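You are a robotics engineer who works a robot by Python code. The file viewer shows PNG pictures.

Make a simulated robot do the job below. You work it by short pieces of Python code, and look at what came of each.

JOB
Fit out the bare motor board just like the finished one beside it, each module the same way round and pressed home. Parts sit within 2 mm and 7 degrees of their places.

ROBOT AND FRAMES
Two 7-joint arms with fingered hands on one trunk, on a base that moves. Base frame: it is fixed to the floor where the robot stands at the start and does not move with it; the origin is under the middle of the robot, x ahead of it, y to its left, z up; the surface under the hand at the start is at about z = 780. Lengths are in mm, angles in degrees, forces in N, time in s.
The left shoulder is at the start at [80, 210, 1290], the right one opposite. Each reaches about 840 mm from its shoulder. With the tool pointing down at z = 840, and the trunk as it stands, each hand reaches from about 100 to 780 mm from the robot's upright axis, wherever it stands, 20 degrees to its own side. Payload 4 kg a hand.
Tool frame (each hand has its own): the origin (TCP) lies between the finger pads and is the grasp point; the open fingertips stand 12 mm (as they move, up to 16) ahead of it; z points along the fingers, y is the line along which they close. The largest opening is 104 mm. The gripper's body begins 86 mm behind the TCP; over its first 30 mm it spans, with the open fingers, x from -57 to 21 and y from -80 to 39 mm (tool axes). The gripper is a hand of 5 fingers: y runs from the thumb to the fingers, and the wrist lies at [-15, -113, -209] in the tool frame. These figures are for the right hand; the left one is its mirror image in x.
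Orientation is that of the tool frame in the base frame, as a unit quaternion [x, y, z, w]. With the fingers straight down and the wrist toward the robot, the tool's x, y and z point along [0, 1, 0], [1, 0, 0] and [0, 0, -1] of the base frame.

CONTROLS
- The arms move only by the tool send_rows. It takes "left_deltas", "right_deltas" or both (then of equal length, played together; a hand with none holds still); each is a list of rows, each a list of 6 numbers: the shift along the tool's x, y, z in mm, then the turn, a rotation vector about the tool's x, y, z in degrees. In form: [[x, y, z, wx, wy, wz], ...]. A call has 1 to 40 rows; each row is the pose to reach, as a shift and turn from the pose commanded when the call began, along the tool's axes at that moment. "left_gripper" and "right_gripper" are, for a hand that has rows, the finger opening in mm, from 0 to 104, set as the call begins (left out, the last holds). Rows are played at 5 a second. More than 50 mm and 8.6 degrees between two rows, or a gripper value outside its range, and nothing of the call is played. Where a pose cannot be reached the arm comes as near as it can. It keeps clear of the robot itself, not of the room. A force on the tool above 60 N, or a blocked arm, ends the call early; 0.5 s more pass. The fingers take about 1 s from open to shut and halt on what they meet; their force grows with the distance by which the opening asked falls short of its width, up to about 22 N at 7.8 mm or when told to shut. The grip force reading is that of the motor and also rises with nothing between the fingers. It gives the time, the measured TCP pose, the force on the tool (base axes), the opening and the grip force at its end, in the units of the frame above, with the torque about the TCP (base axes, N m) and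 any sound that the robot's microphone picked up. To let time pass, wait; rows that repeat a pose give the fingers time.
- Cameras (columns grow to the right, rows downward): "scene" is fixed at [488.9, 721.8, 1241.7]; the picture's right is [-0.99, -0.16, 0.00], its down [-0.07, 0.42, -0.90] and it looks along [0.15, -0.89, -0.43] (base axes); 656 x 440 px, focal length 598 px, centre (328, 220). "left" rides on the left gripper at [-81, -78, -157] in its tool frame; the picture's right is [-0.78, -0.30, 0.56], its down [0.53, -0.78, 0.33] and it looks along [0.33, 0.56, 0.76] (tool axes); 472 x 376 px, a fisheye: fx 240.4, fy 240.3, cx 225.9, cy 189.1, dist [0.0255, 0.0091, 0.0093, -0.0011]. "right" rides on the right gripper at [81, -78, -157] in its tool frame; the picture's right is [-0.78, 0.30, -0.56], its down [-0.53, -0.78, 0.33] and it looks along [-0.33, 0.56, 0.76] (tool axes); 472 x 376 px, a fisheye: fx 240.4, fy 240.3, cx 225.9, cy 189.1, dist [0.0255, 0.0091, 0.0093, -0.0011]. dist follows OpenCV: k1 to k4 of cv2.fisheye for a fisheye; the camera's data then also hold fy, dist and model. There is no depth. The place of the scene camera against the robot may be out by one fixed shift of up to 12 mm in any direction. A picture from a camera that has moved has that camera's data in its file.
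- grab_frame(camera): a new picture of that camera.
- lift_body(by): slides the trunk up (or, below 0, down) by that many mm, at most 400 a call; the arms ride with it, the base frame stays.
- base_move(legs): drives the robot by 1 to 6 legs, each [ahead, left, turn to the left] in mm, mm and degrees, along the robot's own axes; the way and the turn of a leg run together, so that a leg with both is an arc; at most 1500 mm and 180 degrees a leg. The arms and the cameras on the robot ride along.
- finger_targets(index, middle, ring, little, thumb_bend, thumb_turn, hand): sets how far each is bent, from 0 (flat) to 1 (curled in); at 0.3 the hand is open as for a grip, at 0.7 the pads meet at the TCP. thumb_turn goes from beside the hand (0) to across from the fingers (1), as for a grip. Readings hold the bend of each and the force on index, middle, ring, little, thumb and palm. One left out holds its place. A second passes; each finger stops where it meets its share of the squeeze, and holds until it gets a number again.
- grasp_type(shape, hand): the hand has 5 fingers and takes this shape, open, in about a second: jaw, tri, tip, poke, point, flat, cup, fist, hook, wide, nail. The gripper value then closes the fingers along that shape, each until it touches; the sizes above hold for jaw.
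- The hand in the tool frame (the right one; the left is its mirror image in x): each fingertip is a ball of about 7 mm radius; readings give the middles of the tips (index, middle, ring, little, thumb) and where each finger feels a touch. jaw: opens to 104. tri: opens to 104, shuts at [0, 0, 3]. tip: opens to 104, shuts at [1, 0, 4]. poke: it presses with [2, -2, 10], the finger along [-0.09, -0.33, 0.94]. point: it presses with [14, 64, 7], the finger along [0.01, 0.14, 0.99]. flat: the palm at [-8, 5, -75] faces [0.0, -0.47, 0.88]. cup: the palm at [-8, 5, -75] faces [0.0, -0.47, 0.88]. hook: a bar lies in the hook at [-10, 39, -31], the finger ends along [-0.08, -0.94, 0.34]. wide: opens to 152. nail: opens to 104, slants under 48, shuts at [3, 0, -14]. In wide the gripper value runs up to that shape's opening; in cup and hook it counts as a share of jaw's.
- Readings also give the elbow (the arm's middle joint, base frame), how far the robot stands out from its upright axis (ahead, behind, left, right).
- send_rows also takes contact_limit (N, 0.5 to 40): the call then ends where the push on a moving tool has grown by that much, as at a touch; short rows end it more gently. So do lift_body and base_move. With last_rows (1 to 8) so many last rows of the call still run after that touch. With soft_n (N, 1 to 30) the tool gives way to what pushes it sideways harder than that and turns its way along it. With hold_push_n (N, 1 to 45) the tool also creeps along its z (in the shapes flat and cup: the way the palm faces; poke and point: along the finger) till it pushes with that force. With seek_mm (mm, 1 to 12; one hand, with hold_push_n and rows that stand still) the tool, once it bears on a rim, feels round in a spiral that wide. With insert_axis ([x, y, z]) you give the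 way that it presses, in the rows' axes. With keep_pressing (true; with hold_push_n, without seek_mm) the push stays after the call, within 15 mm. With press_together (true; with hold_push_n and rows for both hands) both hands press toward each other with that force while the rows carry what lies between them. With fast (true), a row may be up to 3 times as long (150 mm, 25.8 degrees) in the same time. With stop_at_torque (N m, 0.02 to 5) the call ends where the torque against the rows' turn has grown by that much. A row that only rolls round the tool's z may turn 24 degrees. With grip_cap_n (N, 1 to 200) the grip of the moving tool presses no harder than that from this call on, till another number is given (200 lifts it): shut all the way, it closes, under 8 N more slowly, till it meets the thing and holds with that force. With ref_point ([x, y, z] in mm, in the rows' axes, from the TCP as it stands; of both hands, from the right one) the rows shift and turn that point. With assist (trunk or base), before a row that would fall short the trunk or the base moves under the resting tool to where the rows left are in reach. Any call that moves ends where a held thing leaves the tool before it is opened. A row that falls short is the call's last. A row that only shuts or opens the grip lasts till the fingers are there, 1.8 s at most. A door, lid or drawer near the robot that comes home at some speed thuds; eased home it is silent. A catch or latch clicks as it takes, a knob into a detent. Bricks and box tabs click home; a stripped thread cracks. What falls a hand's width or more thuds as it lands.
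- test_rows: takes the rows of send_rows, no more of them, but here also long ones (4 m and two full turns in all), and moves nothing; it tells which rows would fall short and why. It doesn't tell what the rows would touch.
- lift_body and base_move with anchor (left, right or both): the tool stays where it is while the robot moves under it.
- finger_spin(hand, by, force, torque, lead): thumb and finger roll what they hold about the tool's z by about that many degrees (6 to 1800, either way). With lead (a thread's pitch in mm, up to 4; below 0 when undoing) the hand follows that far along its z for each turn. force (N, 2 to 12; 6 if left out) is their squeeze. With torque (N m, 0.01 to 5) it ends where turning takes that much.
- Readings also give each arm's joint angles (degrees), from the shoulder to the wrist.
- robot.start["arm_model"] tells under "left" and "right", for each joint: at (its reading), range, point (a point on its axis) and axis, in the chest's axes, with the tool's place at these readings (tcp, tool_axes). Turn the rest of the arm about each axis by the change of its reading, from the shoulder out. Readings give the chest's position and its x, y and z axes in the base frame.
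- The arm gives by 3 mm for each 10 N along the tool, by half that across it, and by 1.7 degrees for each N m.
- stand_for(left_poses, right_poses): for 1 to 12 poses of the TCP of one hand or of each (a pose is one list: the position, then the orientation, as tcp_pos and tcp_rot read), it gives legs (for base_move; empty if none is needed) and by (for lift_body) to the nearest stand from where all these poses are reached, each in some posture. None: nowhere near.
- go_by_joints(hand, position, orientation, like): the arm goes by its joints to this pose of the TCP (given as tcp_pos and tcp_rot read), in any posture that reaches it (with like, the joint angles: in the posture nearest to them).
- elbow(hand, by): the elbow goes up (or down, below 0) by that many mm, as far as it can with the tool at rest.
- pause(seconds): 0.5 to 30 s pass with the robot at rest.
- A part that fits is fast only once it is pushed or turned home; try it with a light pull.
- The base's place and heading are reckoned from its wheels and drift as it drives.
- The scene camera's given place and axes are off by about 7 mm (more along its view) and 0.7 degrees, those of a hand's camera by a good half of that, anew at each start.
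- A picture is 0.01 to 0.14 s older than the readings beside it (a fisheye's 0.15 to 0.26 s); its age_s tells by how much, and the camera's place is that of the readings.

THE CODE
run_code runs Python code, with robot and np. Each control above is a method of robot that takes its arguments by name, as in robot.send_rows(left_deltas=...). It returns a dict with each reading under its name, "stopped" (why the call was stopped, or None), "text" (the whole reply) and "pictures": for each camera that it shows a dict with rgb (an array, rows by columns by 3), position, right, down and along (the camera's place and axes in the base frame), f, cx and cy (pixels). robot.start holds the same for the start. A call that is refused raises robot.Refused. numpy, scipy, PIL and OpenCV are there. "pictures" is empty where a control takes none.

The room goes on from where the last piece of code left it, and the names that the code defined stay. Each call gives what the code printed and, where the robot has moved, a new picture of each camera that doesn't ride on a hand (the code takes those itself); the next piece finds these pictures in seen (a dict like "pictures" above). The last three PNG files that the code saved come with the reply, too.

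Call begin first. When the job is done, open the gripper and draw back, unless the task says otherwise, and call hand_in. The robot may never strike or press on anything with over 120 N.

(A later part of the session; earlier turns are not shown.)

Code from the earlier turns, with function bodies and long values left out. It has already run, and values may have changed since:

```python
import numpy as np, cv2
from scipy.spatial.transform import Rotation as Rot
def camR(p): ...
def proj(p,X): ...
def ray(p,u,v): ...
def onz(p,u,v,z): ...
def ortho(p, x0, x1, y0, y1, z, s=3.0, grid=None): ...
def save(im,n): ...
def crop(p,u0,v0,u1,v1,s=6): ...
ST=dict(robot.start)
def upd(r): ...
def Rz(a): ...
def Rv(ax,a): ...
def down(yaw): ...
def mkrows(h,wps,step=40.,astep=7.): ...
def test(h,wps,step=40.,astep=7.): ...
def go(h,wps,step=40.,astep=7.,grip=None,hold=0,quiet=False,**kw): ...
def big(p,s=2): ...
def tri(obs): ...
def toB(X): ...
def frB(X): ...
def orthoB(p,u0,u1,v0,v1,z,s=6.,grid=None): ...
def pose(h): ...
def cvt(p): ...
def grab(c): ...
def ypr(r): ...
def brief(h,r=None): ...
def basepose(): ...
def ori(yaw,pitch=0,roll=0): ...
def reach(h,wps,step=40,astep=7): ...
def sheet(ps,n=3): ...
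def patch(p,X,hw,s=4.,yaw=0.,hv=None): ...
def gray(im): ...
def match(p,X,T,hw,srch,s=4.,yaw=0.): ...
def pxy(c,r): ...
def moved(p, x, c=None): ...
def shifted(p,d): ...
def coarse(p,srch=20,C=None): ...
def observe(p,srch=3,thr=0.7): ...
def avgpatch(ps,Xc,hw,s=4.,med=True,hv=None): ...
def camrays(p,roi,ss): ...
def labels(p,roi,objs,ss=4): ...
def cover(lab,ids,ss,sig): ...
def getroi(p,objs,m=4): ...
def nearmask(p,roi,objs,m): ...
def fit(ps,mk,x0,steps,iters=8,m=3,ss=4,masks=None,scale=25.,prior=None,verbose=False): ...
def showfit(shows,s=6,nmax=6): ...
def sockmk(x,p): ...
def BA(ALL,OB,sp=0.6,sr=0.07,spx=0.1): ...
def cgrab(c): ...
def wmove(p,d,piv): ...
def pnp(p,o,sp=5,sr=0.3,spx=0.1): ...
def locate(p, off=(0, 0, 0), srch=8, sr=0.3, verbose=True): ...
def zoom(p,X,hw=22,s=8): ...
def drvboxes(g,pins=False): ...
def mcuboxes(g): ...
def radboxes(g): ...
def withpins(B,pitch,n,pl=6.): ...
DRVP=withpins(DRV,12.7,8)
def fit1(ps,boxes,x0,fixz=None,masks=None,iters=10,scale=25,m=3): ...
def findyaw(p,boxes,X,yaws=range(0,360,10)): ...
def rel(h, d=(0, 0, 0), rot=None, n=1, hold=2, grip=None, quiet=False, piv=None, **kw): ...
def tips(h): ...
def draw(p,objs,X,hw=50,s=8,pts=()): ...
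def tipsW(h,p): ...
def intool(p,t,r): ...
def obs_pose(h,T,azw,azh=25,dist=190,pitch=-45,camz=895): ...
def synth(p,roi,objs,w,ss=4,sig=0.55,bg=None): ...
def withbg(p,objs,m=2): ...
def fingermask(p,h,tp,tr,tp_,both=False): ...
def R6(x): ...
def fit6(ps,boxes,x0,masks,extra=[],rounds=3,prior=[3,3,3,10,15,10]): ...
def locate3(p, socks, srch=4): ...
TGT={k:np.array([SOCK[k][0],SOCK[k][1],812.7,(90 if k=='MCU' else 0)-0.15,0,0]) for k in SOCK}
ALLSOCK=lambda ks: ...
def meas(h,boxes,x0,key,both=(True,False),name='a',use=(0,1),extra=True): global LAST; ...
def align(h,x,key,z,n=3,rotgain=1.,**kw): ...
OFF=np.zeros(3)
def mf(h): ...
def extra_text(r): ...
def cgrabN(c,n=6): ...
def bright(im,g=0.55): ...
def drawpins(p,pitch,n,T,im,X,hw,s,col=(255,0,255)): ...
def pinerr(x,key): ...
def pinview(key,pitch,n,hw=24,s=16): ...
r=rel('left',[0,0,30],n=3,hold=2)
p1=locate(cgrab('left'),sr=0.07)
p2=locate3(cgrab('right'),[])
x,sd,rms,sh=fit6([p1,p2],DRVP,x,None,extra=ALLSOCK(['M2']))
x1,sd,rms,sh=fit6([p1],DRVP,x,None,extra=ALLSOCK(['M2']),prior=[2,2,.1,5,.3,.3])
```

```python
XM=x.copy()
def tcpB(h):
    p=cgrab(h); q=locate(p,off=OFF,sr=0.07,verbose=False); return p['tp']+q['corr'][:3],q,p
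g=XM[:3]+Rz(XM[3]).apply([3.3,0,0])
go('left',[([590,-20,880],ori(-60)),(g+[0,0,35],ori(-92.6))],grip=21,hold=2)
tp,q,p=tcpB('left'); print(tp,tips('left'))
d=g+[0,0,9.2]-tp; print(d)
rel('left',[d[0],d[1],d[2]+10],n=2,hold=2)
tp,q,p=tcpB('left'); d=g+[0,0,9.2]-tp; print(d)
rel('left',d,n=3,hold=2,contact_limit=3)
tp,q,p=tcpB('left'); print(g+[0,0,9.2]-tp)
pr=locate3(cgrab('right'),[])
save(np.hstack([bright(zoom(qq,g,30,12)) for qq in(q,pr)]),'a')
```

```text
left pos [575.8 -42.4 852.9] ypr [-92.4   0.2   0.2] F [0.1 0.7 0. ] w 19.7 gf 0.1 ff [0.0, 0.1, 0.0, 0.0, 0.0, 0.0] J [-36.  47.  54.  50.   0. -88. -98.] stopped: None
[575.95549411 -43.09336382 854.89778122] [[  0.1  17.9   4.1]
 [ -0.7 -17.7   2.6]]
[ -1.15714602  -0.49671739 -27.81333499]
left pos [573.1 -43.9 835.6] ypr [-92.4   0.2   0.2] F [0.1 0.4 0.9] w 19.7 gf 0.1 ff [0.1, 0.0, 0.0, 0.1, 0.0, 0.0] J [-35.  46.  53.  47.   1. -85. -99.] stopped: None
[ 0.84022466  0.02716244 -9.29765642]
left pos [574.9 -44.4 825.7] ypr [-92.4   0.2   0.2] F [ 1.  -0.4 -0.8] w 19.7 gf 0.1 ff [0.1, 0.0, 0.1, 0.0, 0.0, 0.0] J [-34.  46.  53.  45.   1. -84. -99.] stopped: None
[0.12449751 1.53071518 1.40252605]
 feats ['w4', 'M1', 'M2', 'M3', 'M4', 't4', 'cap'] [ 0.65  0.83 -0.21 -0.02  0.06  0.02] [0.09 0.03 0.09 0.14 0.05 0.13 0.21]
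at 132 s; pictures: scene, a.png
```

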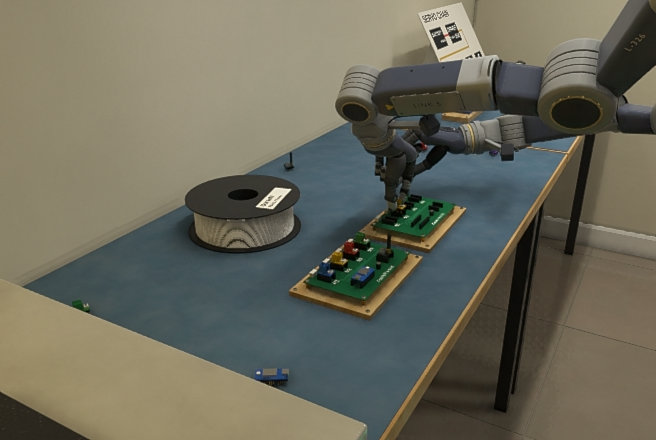

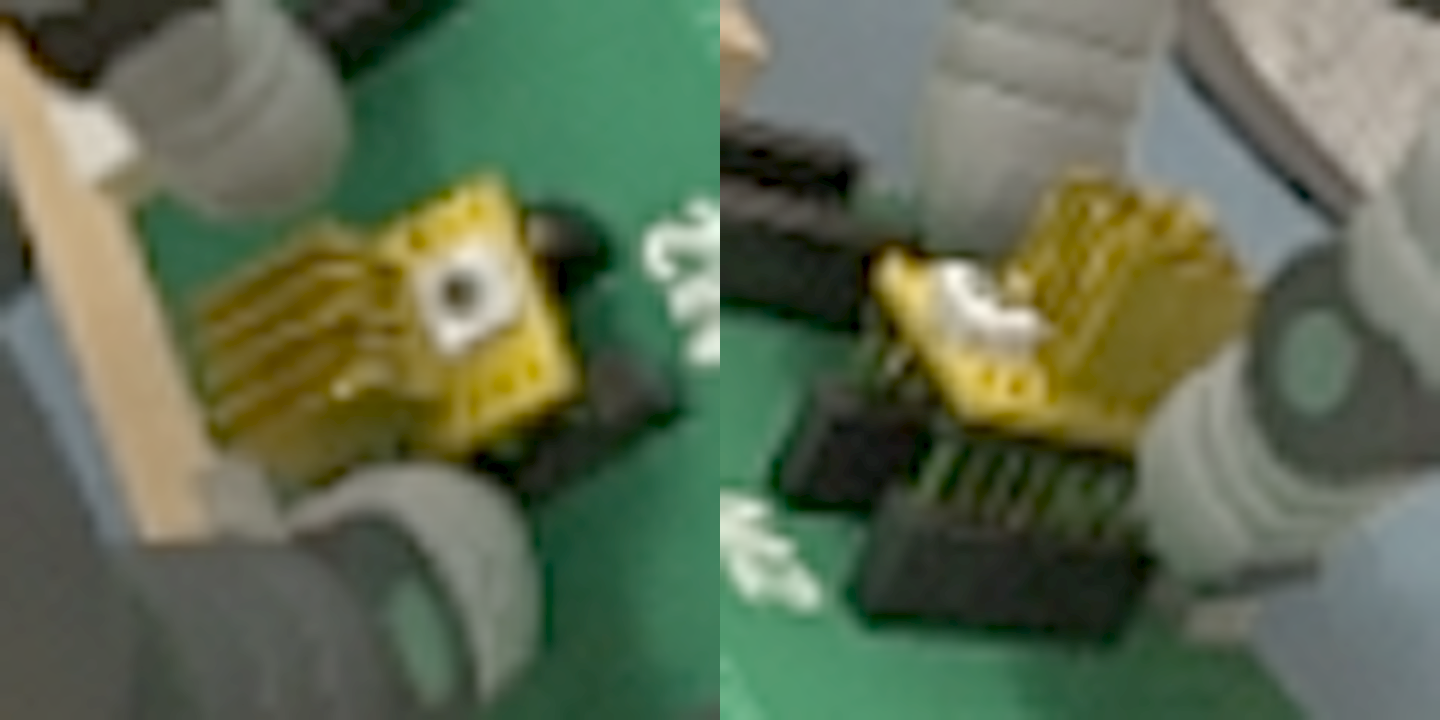

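```python
def servo(h,T,tol=0.45,nmax=4,**kw):
    for i in range(nmax):
        tp,q,p=tcpB(h); d=np.array(T)-tp
        print('  servo',d.round(2))
        if abs(d).max()<tol: break
        rel(h,d,n=1,hold=1,quiet=True,**kw)
    return tp
tp=servo('left',g+[0,0,9.2])
r=rel('left',[0,0,0],n=1,hold=6,grip=0,grip_cap_n=5); print(tips('left'),ST.get('left_touch'),mf('left'))
x=meas('left',DRVP,XM,'M2',name='b'); print(pinerr(x,'M2'))
save(pinview('M2',12.7,8),'a')
```

```text
servo [0.12 1.53 1.4 ]
  servo [0.26 0.71 1.48]
  servo [-0.99 -0.53 -2.64]
  servo [0.99 1.74 0.11]
left pos [574.  -41.3 826.5] ypr [-92.4   0.2   0.2] F [-0.3 -1.7  0.3] w 7.2 gf 5.4 ff [6.3, 0.1, 0.1, 0.0, 4.2, 0.0] J [-34.  46.  53.  45.   1. -84. -99.] stopped: None
[[ -1.2  11.4   3.9]
 [  0.2 -10.    2.8]] [[-0.2, 7.7, 4.9], None, None, None, [0.3, -4.2, 2.8]] [ 0.2 -1.4  0.3]
locate n 11 corr [ 0.55 -1.17  0.93 -0.05  0.01  0.1 ] err 0.08 0.16
 feats ['w2', 'w4', 'M1', 'M2', 'M3', 'M4', 't4', 'cap'] [ 0.54  0.89 -0.15 -0.03  0.04  0.04] [2.38 0.09 0.04 0.08 0.1  0.1  0.1  0.19]
module [571.44 -43.21 818.11  -4.23  -1.24  -1.02] err [ 0.09 -0.04  5.41 -4.08 -1.24 -1.02] rms 8.3 tcp [574.59 -42.43 827.43]
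[ 0.29 -0.24 -0.28]
at 137 s; pictures: scene, b.png, a.png
```

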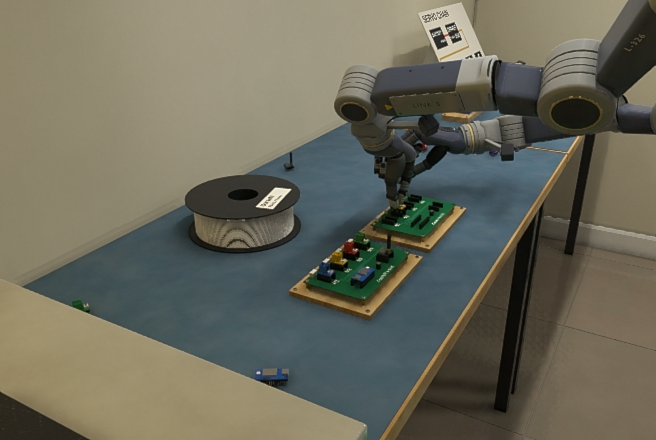

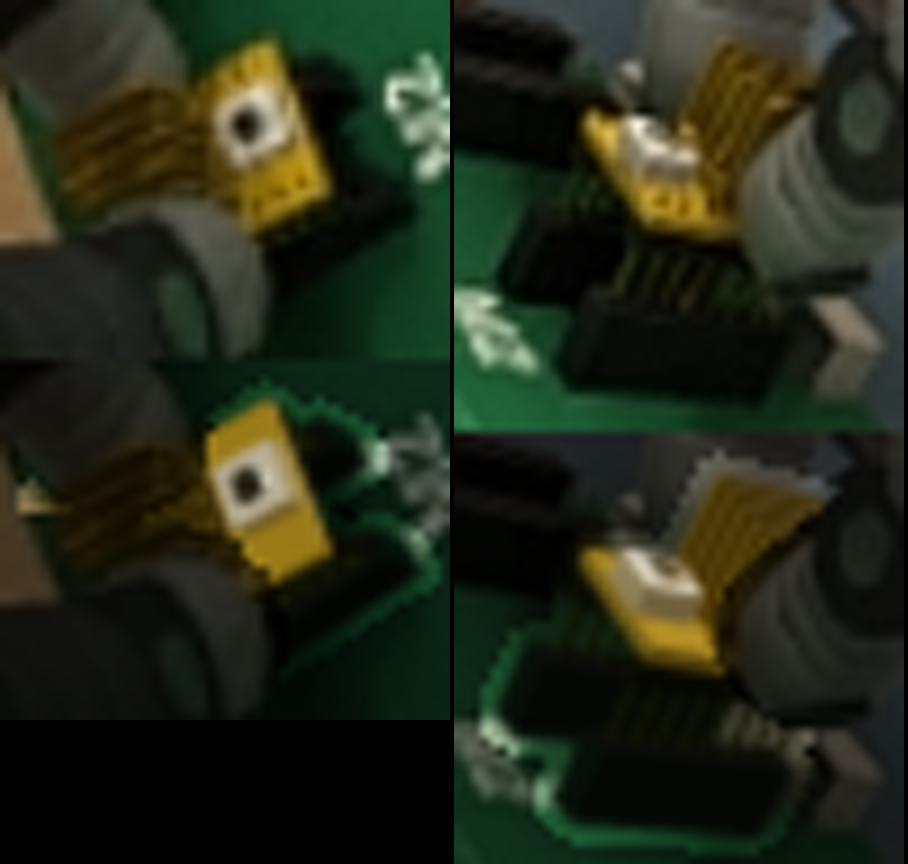

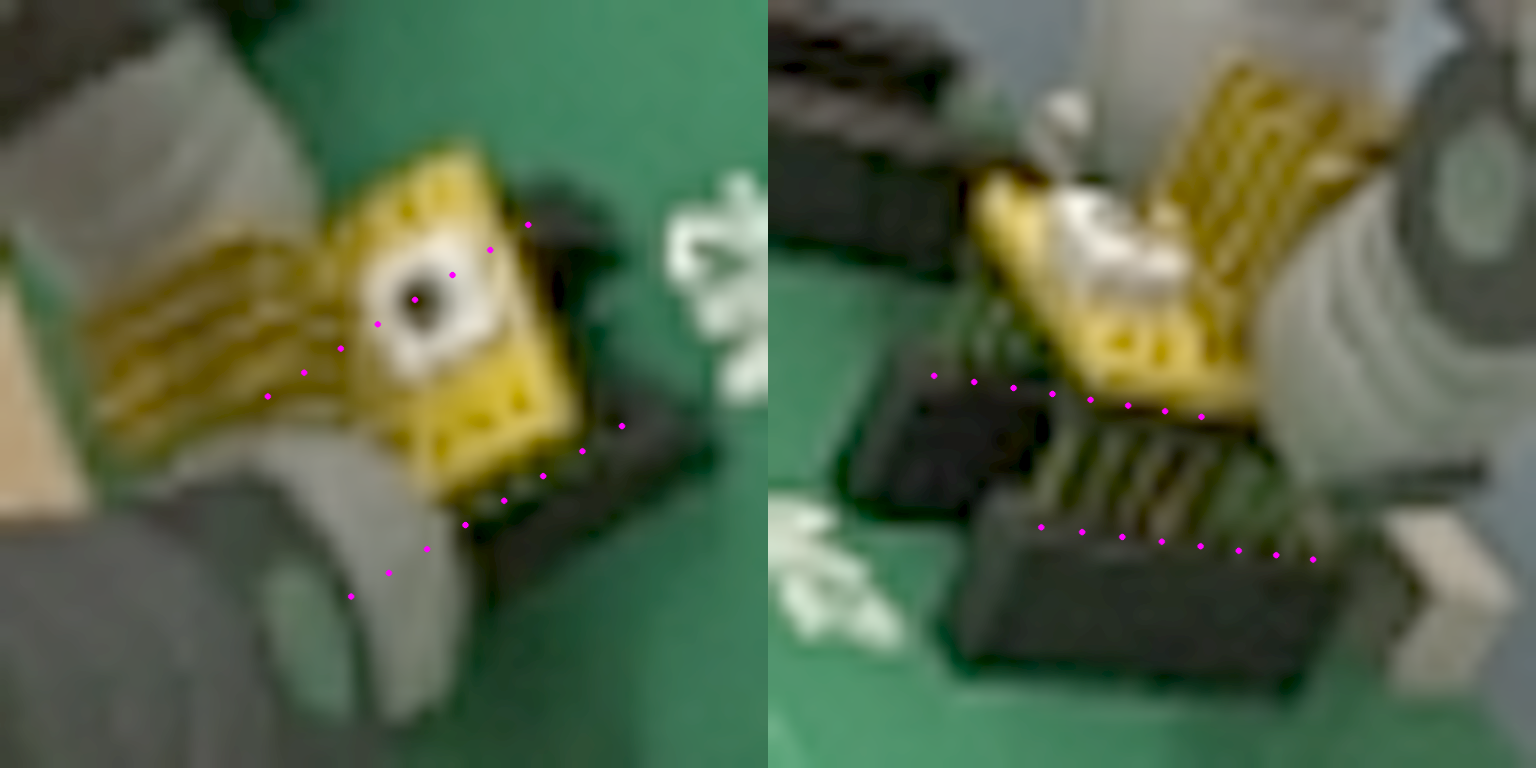

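```python
p,_=pose('left'); piv=p+(x[:3]-LAST['tp'])
r=rel('left',[0,-0.6,0],Rz(4.2),n=2,hold=3,piv=piv,grip=0,grip_cap_n=10); print(mf('left'),ST['left_wrist_torque'])
x=meas('left',DRVP,[*x[:3],-1,0,0],'M2',name='b')
r=rel('left',[0,0,0],n=1,hold=9,hold_push_n=10); print(mf('left'),extra_text(r))
x=meas('left',DRVP,[*x[:2],816,0,0,0],'M2',name='b'); print(pinerr(x,'M2'))
save(pinview('M2',12.7,8),'a')
```

```text
left pos [574.1 -41.2 826.6] ypr [-88.1   0.    0.2] F [-0.2 -1.1  1.4] w 6.6 gf 10.4 ff [11.2, 0.1, 0.0, 0.1, 9.5, 0.1] J [-36.  45.  54.  48.   2. -83. -96.] stopped: None
[-0.1 -1.5  1.2] [-0.04, 0.0, 0.02]
locate n 12 corr [ 0.39 -1.35  0.67 -0.02 -0.02  0.09] err 0.1 0.33
 feats ['w4', 'M1', 'M2', 'M3', 'M4', 't4', 'cap'] [ 0.61  0.86 -0.12 -0.01  0.05  0.03] [0.1  0.04 0.06 0.12 0.09 0.1  0.17]
module [571.45 -43.34 818.45  -0.89  -0.05  -0.78] err [ 0.1  -0.17  5.75 -0.74 -0.05 -0.78] rms 8.0 tcp [574.53 -42.57 827.27]
left pos [577.4 -42.1 822. ] ypr [-87.8  -0.1   0.4] F [ 2.1 -1.5  9.7] w 5.7 gf 9.8 ff [12.6, 0.1, 0.1, 0.1, 10.2, 0.1] J [-35.  45.  54.  47.   2. -82. -96.] stopped: None
[ 1.6 -1.4  7.6] []
locate n 11 corr [ 1.26  0.07  0.87 -0.07  0.02  0.07] err 0.09 0.17
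 feats ['w4', 'M1', 'M2', 'M3', 'M4', 't4', 'cap'] [ 0.58  0.8  -0.02 -0.03  0.05  0.04] [0.11 0.02 0.1  0.09 0.06 0.15 0.22]
module [572.99 -43.63 815.63  -0.55  13.03   0.61] err [ 1.64 -0.46  2.93 -0.4  13.03  0.61] rms 7.4 tcp [578.63 -42.06 822.87]
[-0.64 -0.33 -2.51]
at 141 s; pictures: scene, b.png, a.png
```

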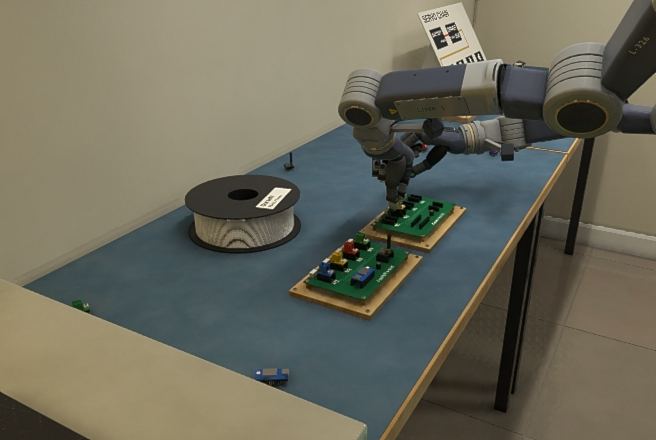

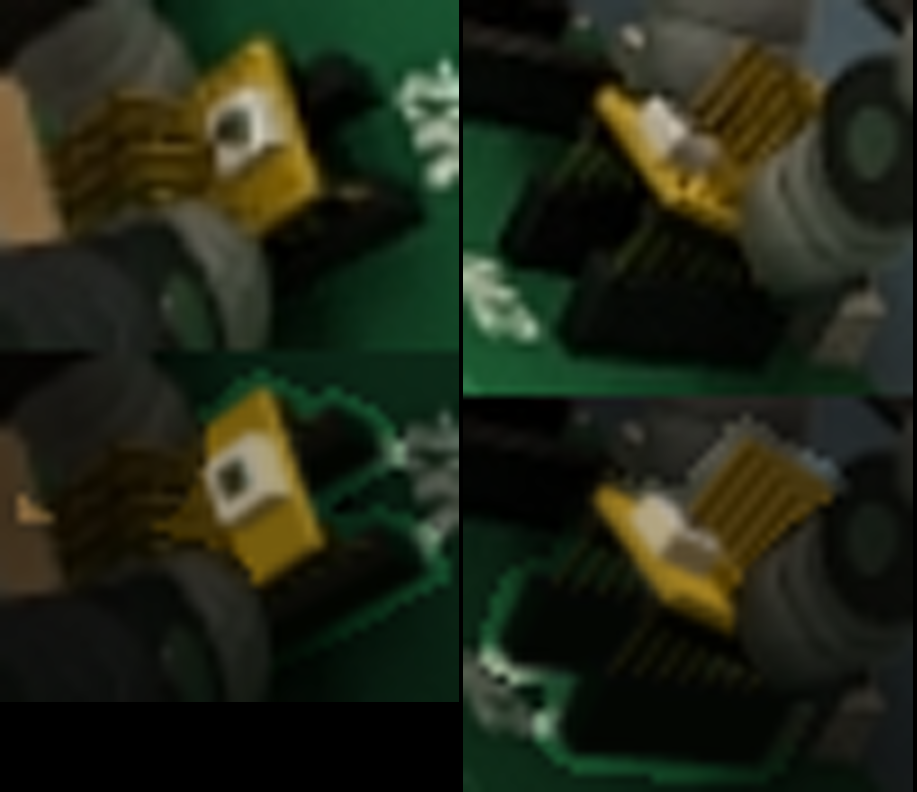

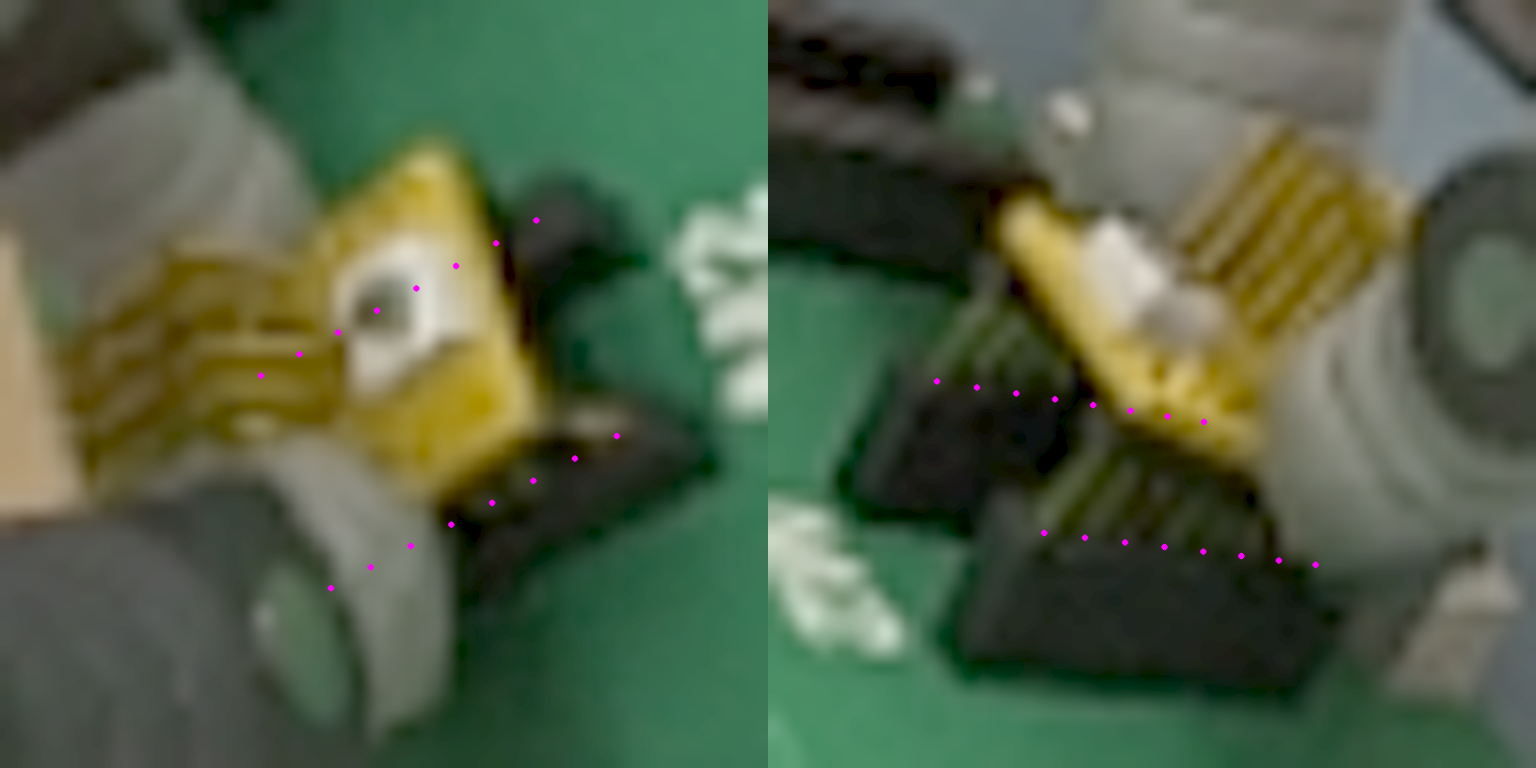

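```python
r=rel('left',[-4.5,-0.6,0],n=5,hold=5,hold_push_n=10); print(mf('left'),extra_text(r))
x=meas('left',DRVP,[571.8,-43.3,814.5,0,5,0],'M2',name='b'); print(pinerr(x,'M2'))
save(pinview('M2',12.7,8),'a')
```

```text
left pos [576.3 -42.9 823.4] ypr [-87.6  -0.3   0.8] F [ 7.9 -2.  10. ] w 6.7 gf 9.8 ff [13.4, 0.0, 0.1, 0.1, 10.1, 0.0] J [-36.  44.  54.  48.   3. -82. -96.] stopped: None
[ 8.  -0.4  9.5] []
locate n 11 corr [ 0.92 -0.21  0.69 -0.04 -0.01 -0.05] err 0.07 0.15
 feats ['w1', 'w4', 'M1', 'M2', 'M3', 'M4', 't4', 'cap'] [ 0.78  0.75 -0.17 -0.01  0.06  0.03] [3.56 0.1  0.01 0.08 0.14 0.07 0.13 0.2 ]
module [572.47 -43.68 815.27   0.4   13.1    1.41] err [ 1.12 -0.51  2.57  0.55 13.1   1.41] rms 7.8 tcp [577.18 -43.09 824.09]
[-1.17 -0.28 -2.87]
at 143 s; pictures: scene, b.png, a.png
```

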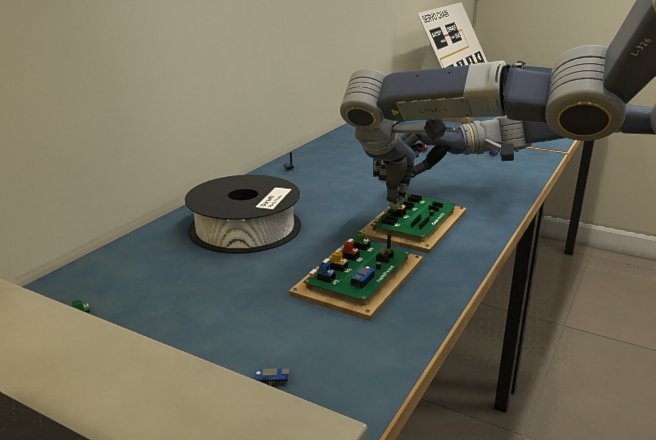

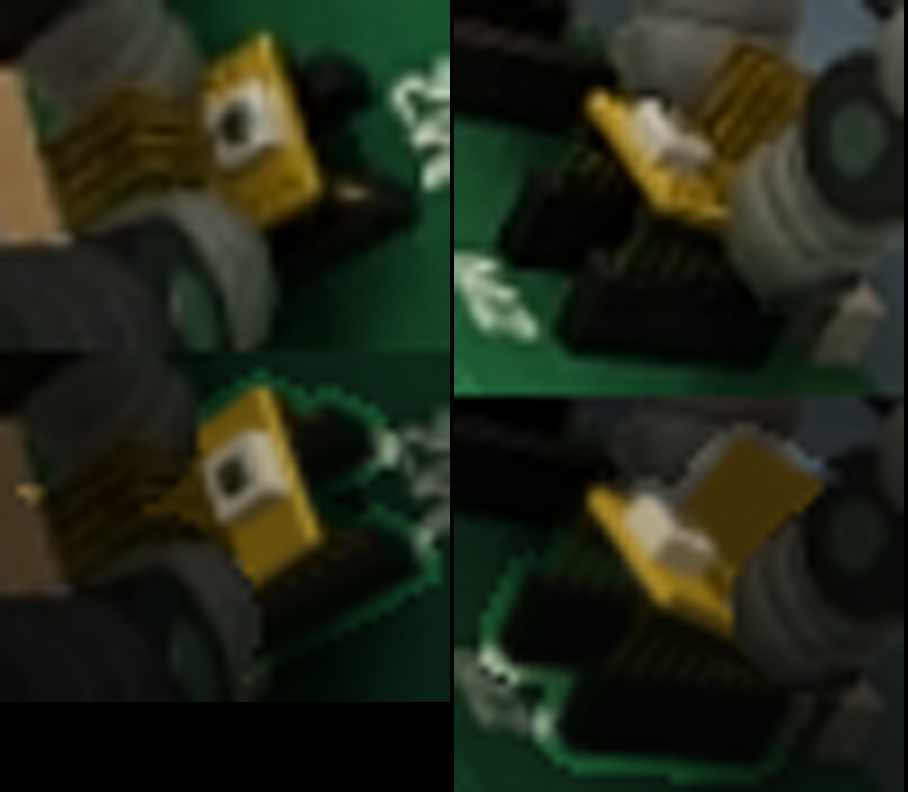

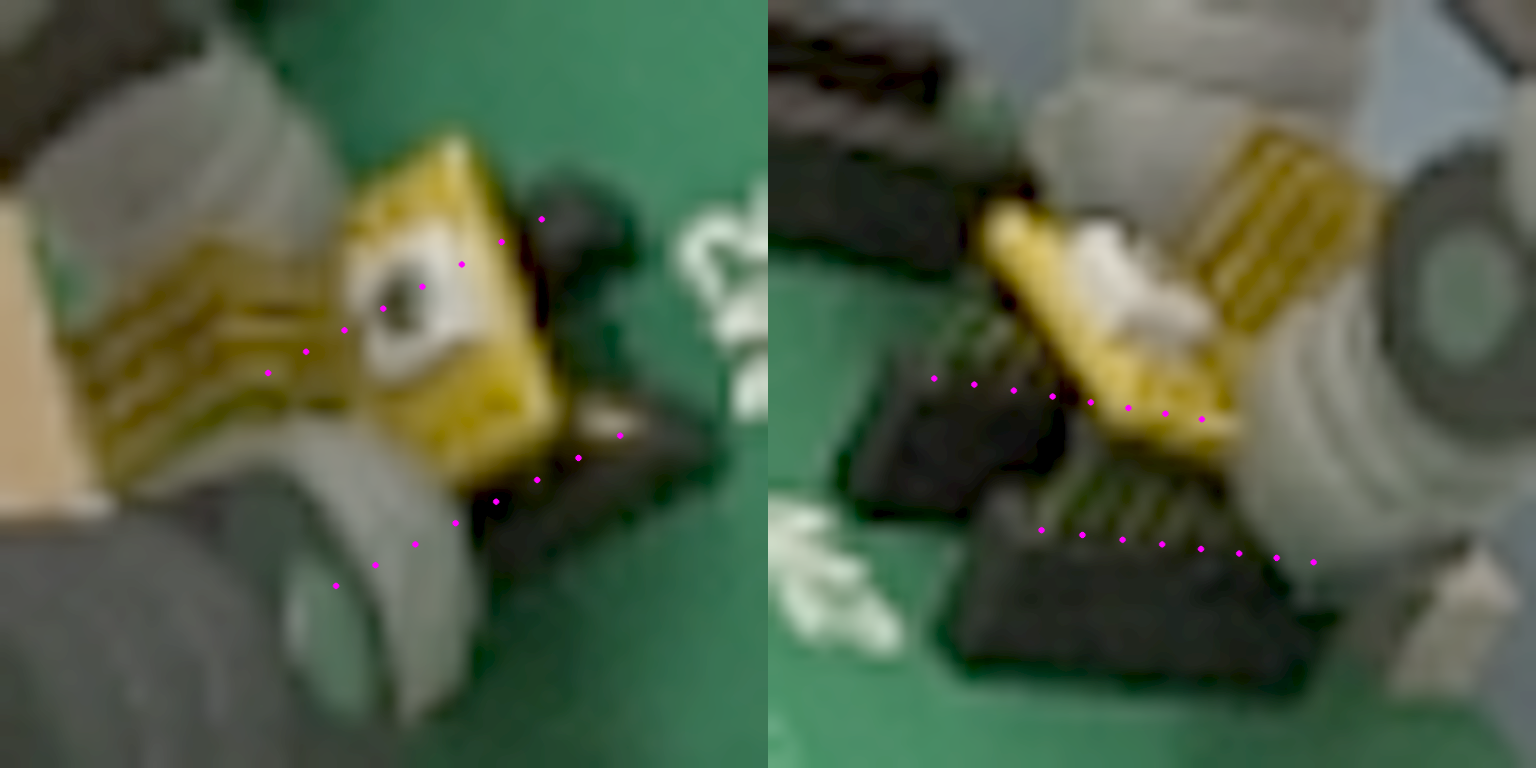

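```python
r=rel('left',[4,0.3,1.5],n=2,hold=3); print(mf('left'))
F=mf('left'); r=rel('left',[F[0]*0.3,F[1]*0.3,max(0,F[2]-1.5)*0.4],n=1,hold=3); print(mf('left'))
r=rel('left',[0,0,0],n=1,hold=4,grip=21); print(mf('left'),extra_text(r))
r=rel('left',[0,0,30],n=3,hold=2)
x=meas('left',DRVP,x,'M2',name='b'); print(pinerr(x,'M2'))
save(pinview('M2',12.7,8),'a')
```

```text
left pos [575.6 -41.6 822.8] ypr [-87.8  -0.3   0.4] F [ 3.7 -1.5 10.4] w 6.8 gf 10.0 ff [14.0, 0.0, 0.0, 0.1, 10.7, 0.0] J [-35.  45.  54.  47.   2. -81. -96.] stopped: None
[ 3.7 -1.9 10.6]
left pos [575.9 -41.6 823.3] ypr [-88.1   0.    0.2] F [ 1.3 -1.5  4.7] w 6.8 gf 10.0 ff [11.8, 0.0, 0.1, 0.0, 9.4, 0.0] J [-35.  45.  54.  47.   2. -82. -96.] stopped: None
[ 1.9 -1.5  4.3]
left pos [576.  -41.5 823.3] ypr [-88.2   0.2   0.2] F [ 0.7 -0.5 -0.6] w 21.8 gf 0.0 ff [0.1, 0.0, 0.1, 0.0, 0.0, 0.0] J [-35.  45.  54.  47.   2. -82. -96.] stopped: None
[ 0.  -0.3  0.1] []
left pos [575.5 -42.8 851.1] ypr [-88.2   0.2   0.2] F [-0.2 -0.3  0.7] w 21.8 gf 0.1 ff [0.0, 0.1, 0.0, 0.0, 0.0, 0.0] J [-37.  45.  53.  53.   2. -86. -94.] stopped: None
locate n 12 corr [-0.93 -0.34  0.47 -0.02  0.01 -0.02] err 0.09 0.15
 feats ['w4', 'M1', 'M2', 'M3', 'M4', 't4', 'cap'] [ 0.63  0.81 -0.22 -0.02  0.06  0.03] [0.09 0.05 0.11 0.14 0.06 0.11 0.14]
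module [572.7  -43.64 815.34   1.17  11.06   2.28] err [ 1.35 -0.47  2.64  1.32 11.06  2.28] rms 8.7 tcp [574.57 -43.19 851.57]
[-0.6  -0.11 -2.86]
at 149 s; pictures: scene, b.png, a.png
```

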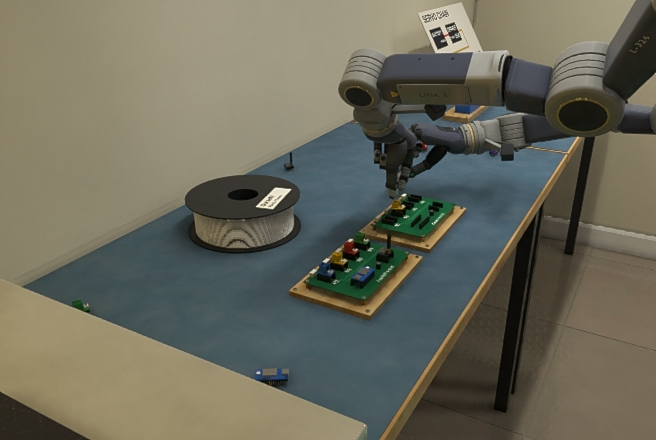

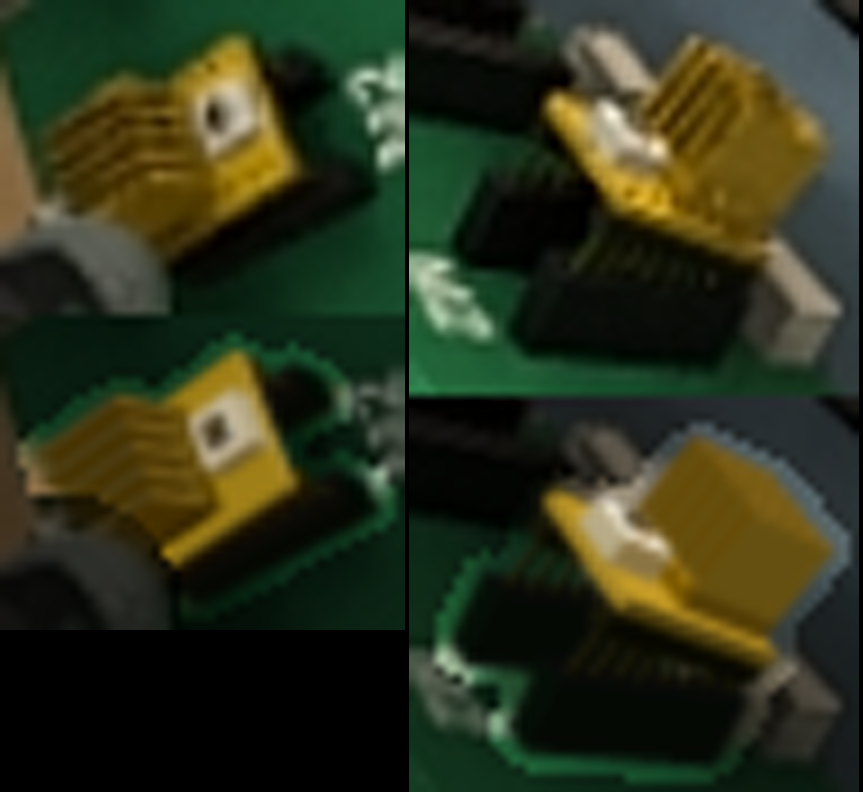

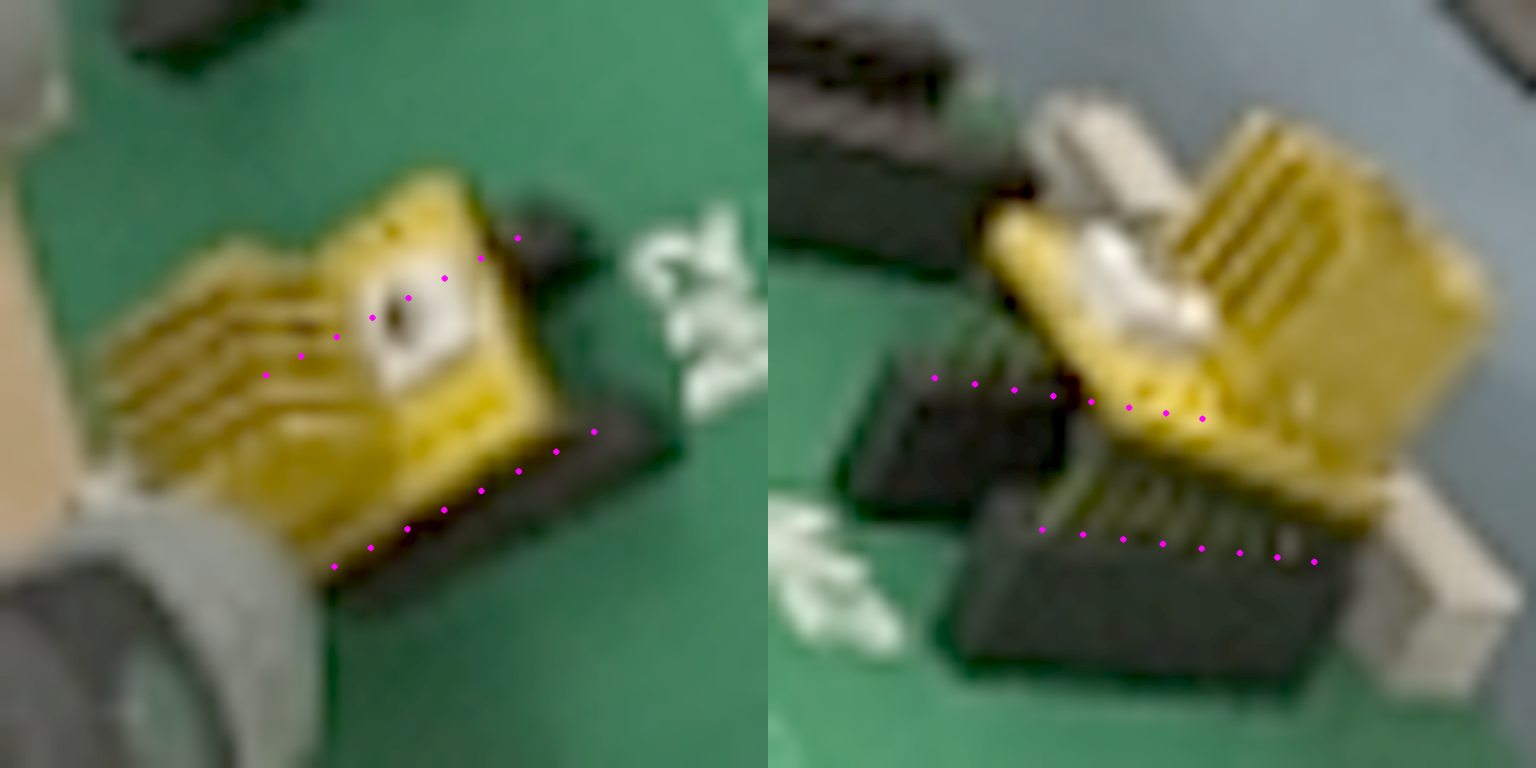

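```python
XM=x.copy()
rel('left',[0,0,25],n=2,hold=0)
r=upd(robot.grasp_type(shape='poke',hand='left')); print(ST['left_fingertips'],ST['left_width'])
fd=np.array([0.09,-0.33,0.94]); fd/=np.linalg.norm(fd)
def pokeori(yaw,h='left',frac=1.):
    f=fd*[1 if h=='left' else -1,1,1]; ax=np.cross(f,[0,0,1]); a=np.arcsin(np.linalg.norm(ax))
    return ori(yaw)*Rot.from_rotvec(ax/np.linalg.norm(ax)*a*frac)
Rp=pokeori(-75); print(ypr(Rp),Rp.apply(fd))
tipc=np.array(ST['left_fingertips'][0]); 
print([ (Rp.apply(np.array(t)-tipc)).round(0) for t in ST['left_fingertips']])
B=np.array([563.3,-43.3,850]); print(reach('left',[(B-Rp.apply(tipc),Rp),(B-[0,0,30]-Rp.apply(tipc),Rp)]))
p=cgrab('right'); save(big(p),'a')
```

```text
left pos [575.  -43.2 876.4] ypr [-88.2   0.2   0.2] F [-0.4 -0.7 -0.1] w 21.8 gf 0.1 ff [0.0, 0.1, 0.0, 0.0, 0.0, 0.0] J [-38.  46.  52.  56.   2. -90. -92.] stopped: None
[[-2.4, 7.1, 4.8], [9.7, -3.4, -42.1], [24.6, -6.4, -52.2], [38.8, -10.7, -56.1], [-9.8, 1.1, -39.7]] 0.0
[-74.1 -19.3  -5.5] [ 0.  0. -1.]
[array([0., 0., 0.]), array([ 9., 29., 40.]), array([23., 38., 47.]), array([35., 47., 48.]), array([-9., 19., 41.])]
(True, 'every row is in reach\nleft fingertips at the last pose, as now bent (base frame): [[513.0, -239.0, 820.0], [530.0, -215.0, 859.0], [548.0, -210.0, 866.0], [562.0, -208.0, 868.0], [511.0, -218.0, 860.0]]')
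at 151 s; pictures: scene, a.png
```

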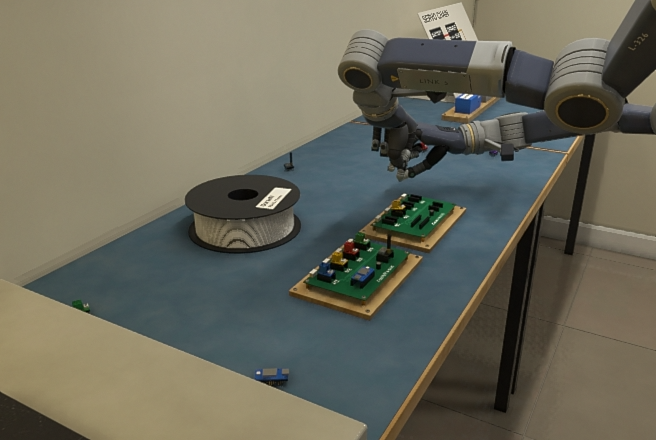

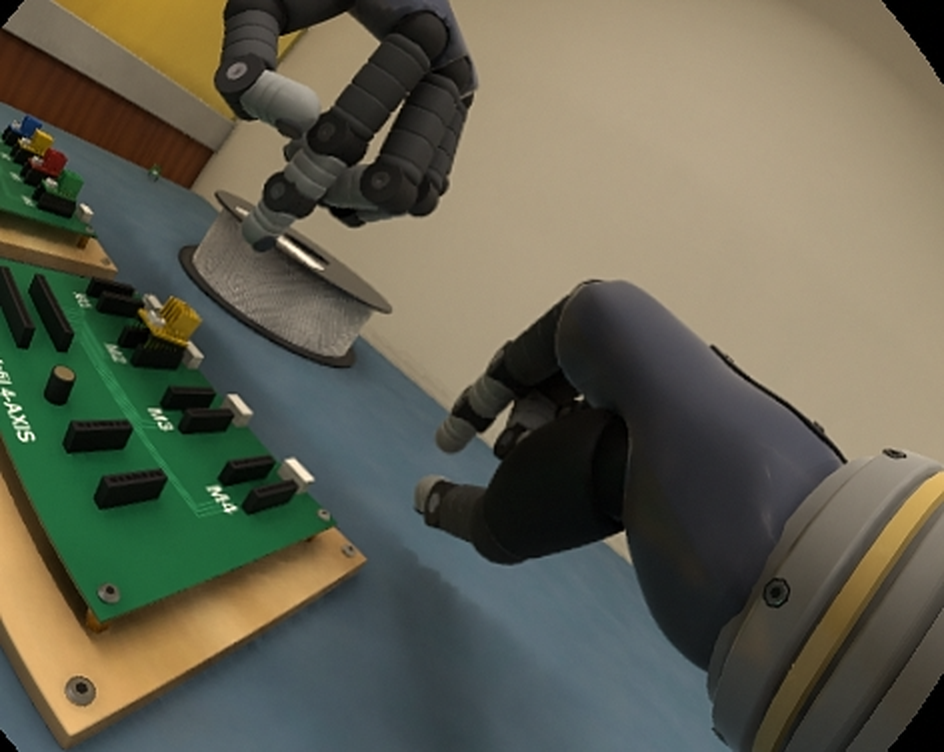

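```python
def both(h):
    o='right' if h=='left' else 'left'
    tp,q,p=tcpB(h); qo=locate3(shifted(cgrab(o),OFF),[])
    return tp,p['tr'],q,qo
def tipview(h,Xc,hw=30,s=12,name='a'):
    tp,tr,q,qo=both(h); tc=tp+tr.apply(np.array(ST[h+'_fingertips'][0])); print('tip centre',tc.round(2))
    save(np.hstack([bright(draw(qq,[],Xc,hw,s,[(tc,7)]),0.7) for qq in(q,qo)]),name); return tc,q,qo
go('left',[(np.array([563.3,-43.3,860])-Rp.apply(tipc),Rp),(np.array([563.3,-43.3,838])-Rp.apply(tipc),Rp)],hold=2)
tc,q,qo=tipview('left',[566,-43,828])
```

```text
left pos [562.1 -33.7 840.7] ypr [-74.  -19.2  -5.8] F [-0.2 -0.5 -0.1] w 0.0 gf 0.0 ff [0.0, 0.0, 0.0, 0.1, 0.0, 0.0] J [-37.  39.  68.  56.  19. -86. -97.] stopped: None
 feats ['w4', 'M1', 'M2', 'M3', 'M4', 't4', 'cap'] [ 0.69  1.03 -0.26 -0.02  0.04  0.03] [0.14 0.05 0.11 0.11 0.06 0.19 0.22]
tip centre [561.8  -36.12 838.43]
at 153 s; pictures: scene, a.png
```

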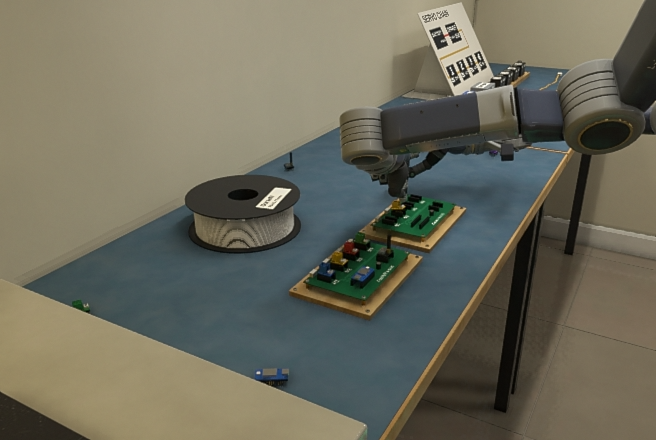

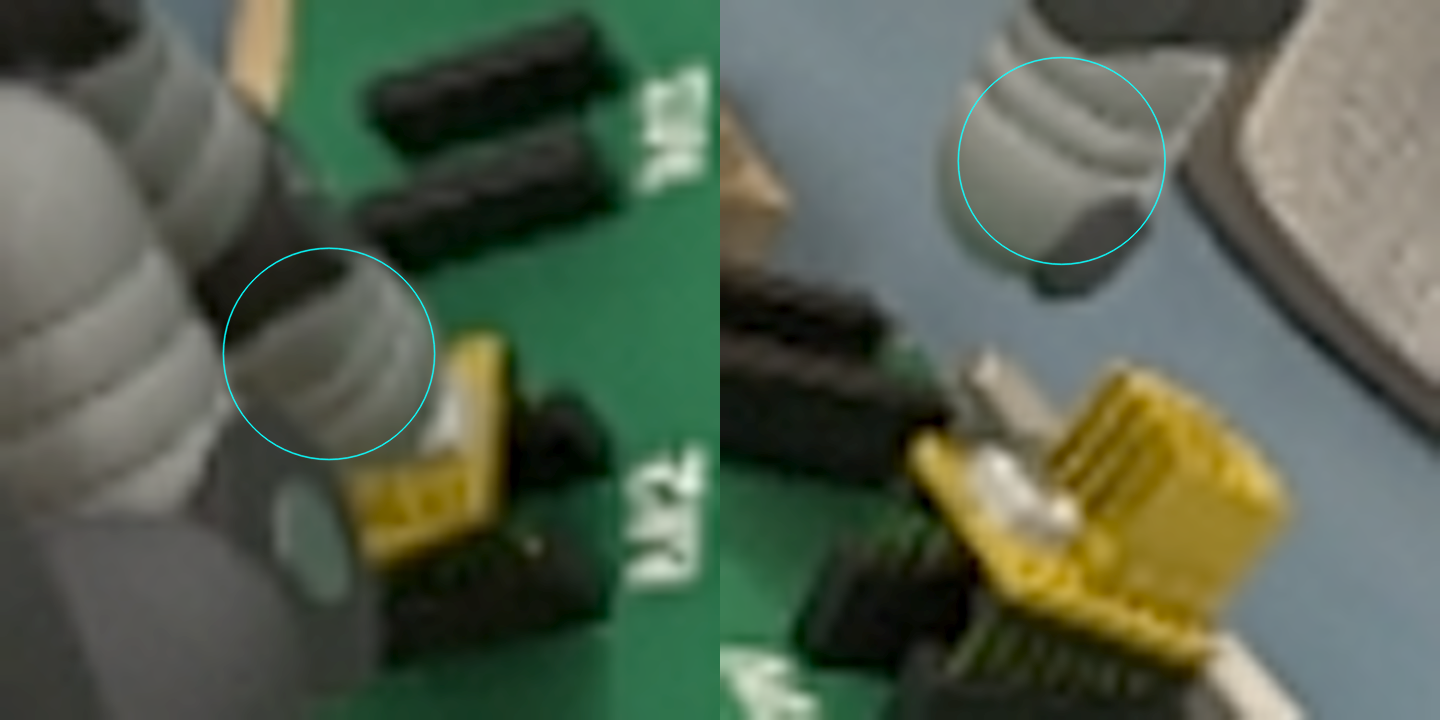

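```python
print(ST['left_fingertips'][0])
rel('left',[1.5,-7.7,-5],n=2,hold=2)
tc,q,qo=tipview('left',[566,-43,825],name='b')
d=np.array([563.3,-43.8,0])-tc
rel('left',[d[0],d[1],0],n=1,hold=1)
r=rel('left',[0,0,-9],n=6,hold=1,contact_limit=3); print(ST.get('left_touch'))
tc,q,qo=tipview('left',[566,-43,822])
```

```text
[-1.3, 1.6, 3.0]
left pos [564.4 -41.3 835.9] ypr [-74.  -19.2  -5.8] F [ 0.5 -0.2  0.6] w 0.0 gf 0.0 ff [0.0, 0.0, 0.1, 0.0, 0.0, 0.0] J [-37.  40.  67.  54.  19. -85. -98.] stopped: None
 feats ['w4', 'M1', 'M2', 'M3', 'M4', 't4', 'cap'] [ 0.72  0.76 -0.19 -0.    0.05  0.02] [0.21 0.12 0.06 0.13 0.08 0.17 0.31]
tip centre [563.44 -44.34 834.01]
left pos [564.3 -41.1 835.8] ypr [-74.  -19.2  -5.8] F [-0.5 -0.3 -0.3] w 0.0 gf 0.1 ff [0.0, 0.0, 0.0, 0.0, 0.0, 0.0] J [-37.  40.  67.  54.  19. -85. -98.] stopped: None
left pos [566.7 -40.7 828.2] ypr [-74.  -19.2  -5.8] F [-0.3 -0.2  1. ] w 0.0 gf 0.1 ff [0.9, 0.0, 0.0, 0.0, 0.0, 0.0] J [-36.  40.  67.  53.  19. -84. -98.] stopped: stopped in row 7 (left hand): the force on the tool changed by as much as was asked; the commanded pose now lies on the row's line, as far along as the tool got
[[-1.9, -1.7, 8.7], None, None, None, None]
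 feats ['w2', 'w4', 'M1', 'M2', 'M3', 'M4', 't4'] [ 0.64  0.79 -0.5   0.    0.03  0.03] [2.47 0.14 0.1  0.06 0.12 0.09 0.19]
tip centre [566.56 -44.27 826.93]
at 156 s; pictures: scene, b.png, a.png
```

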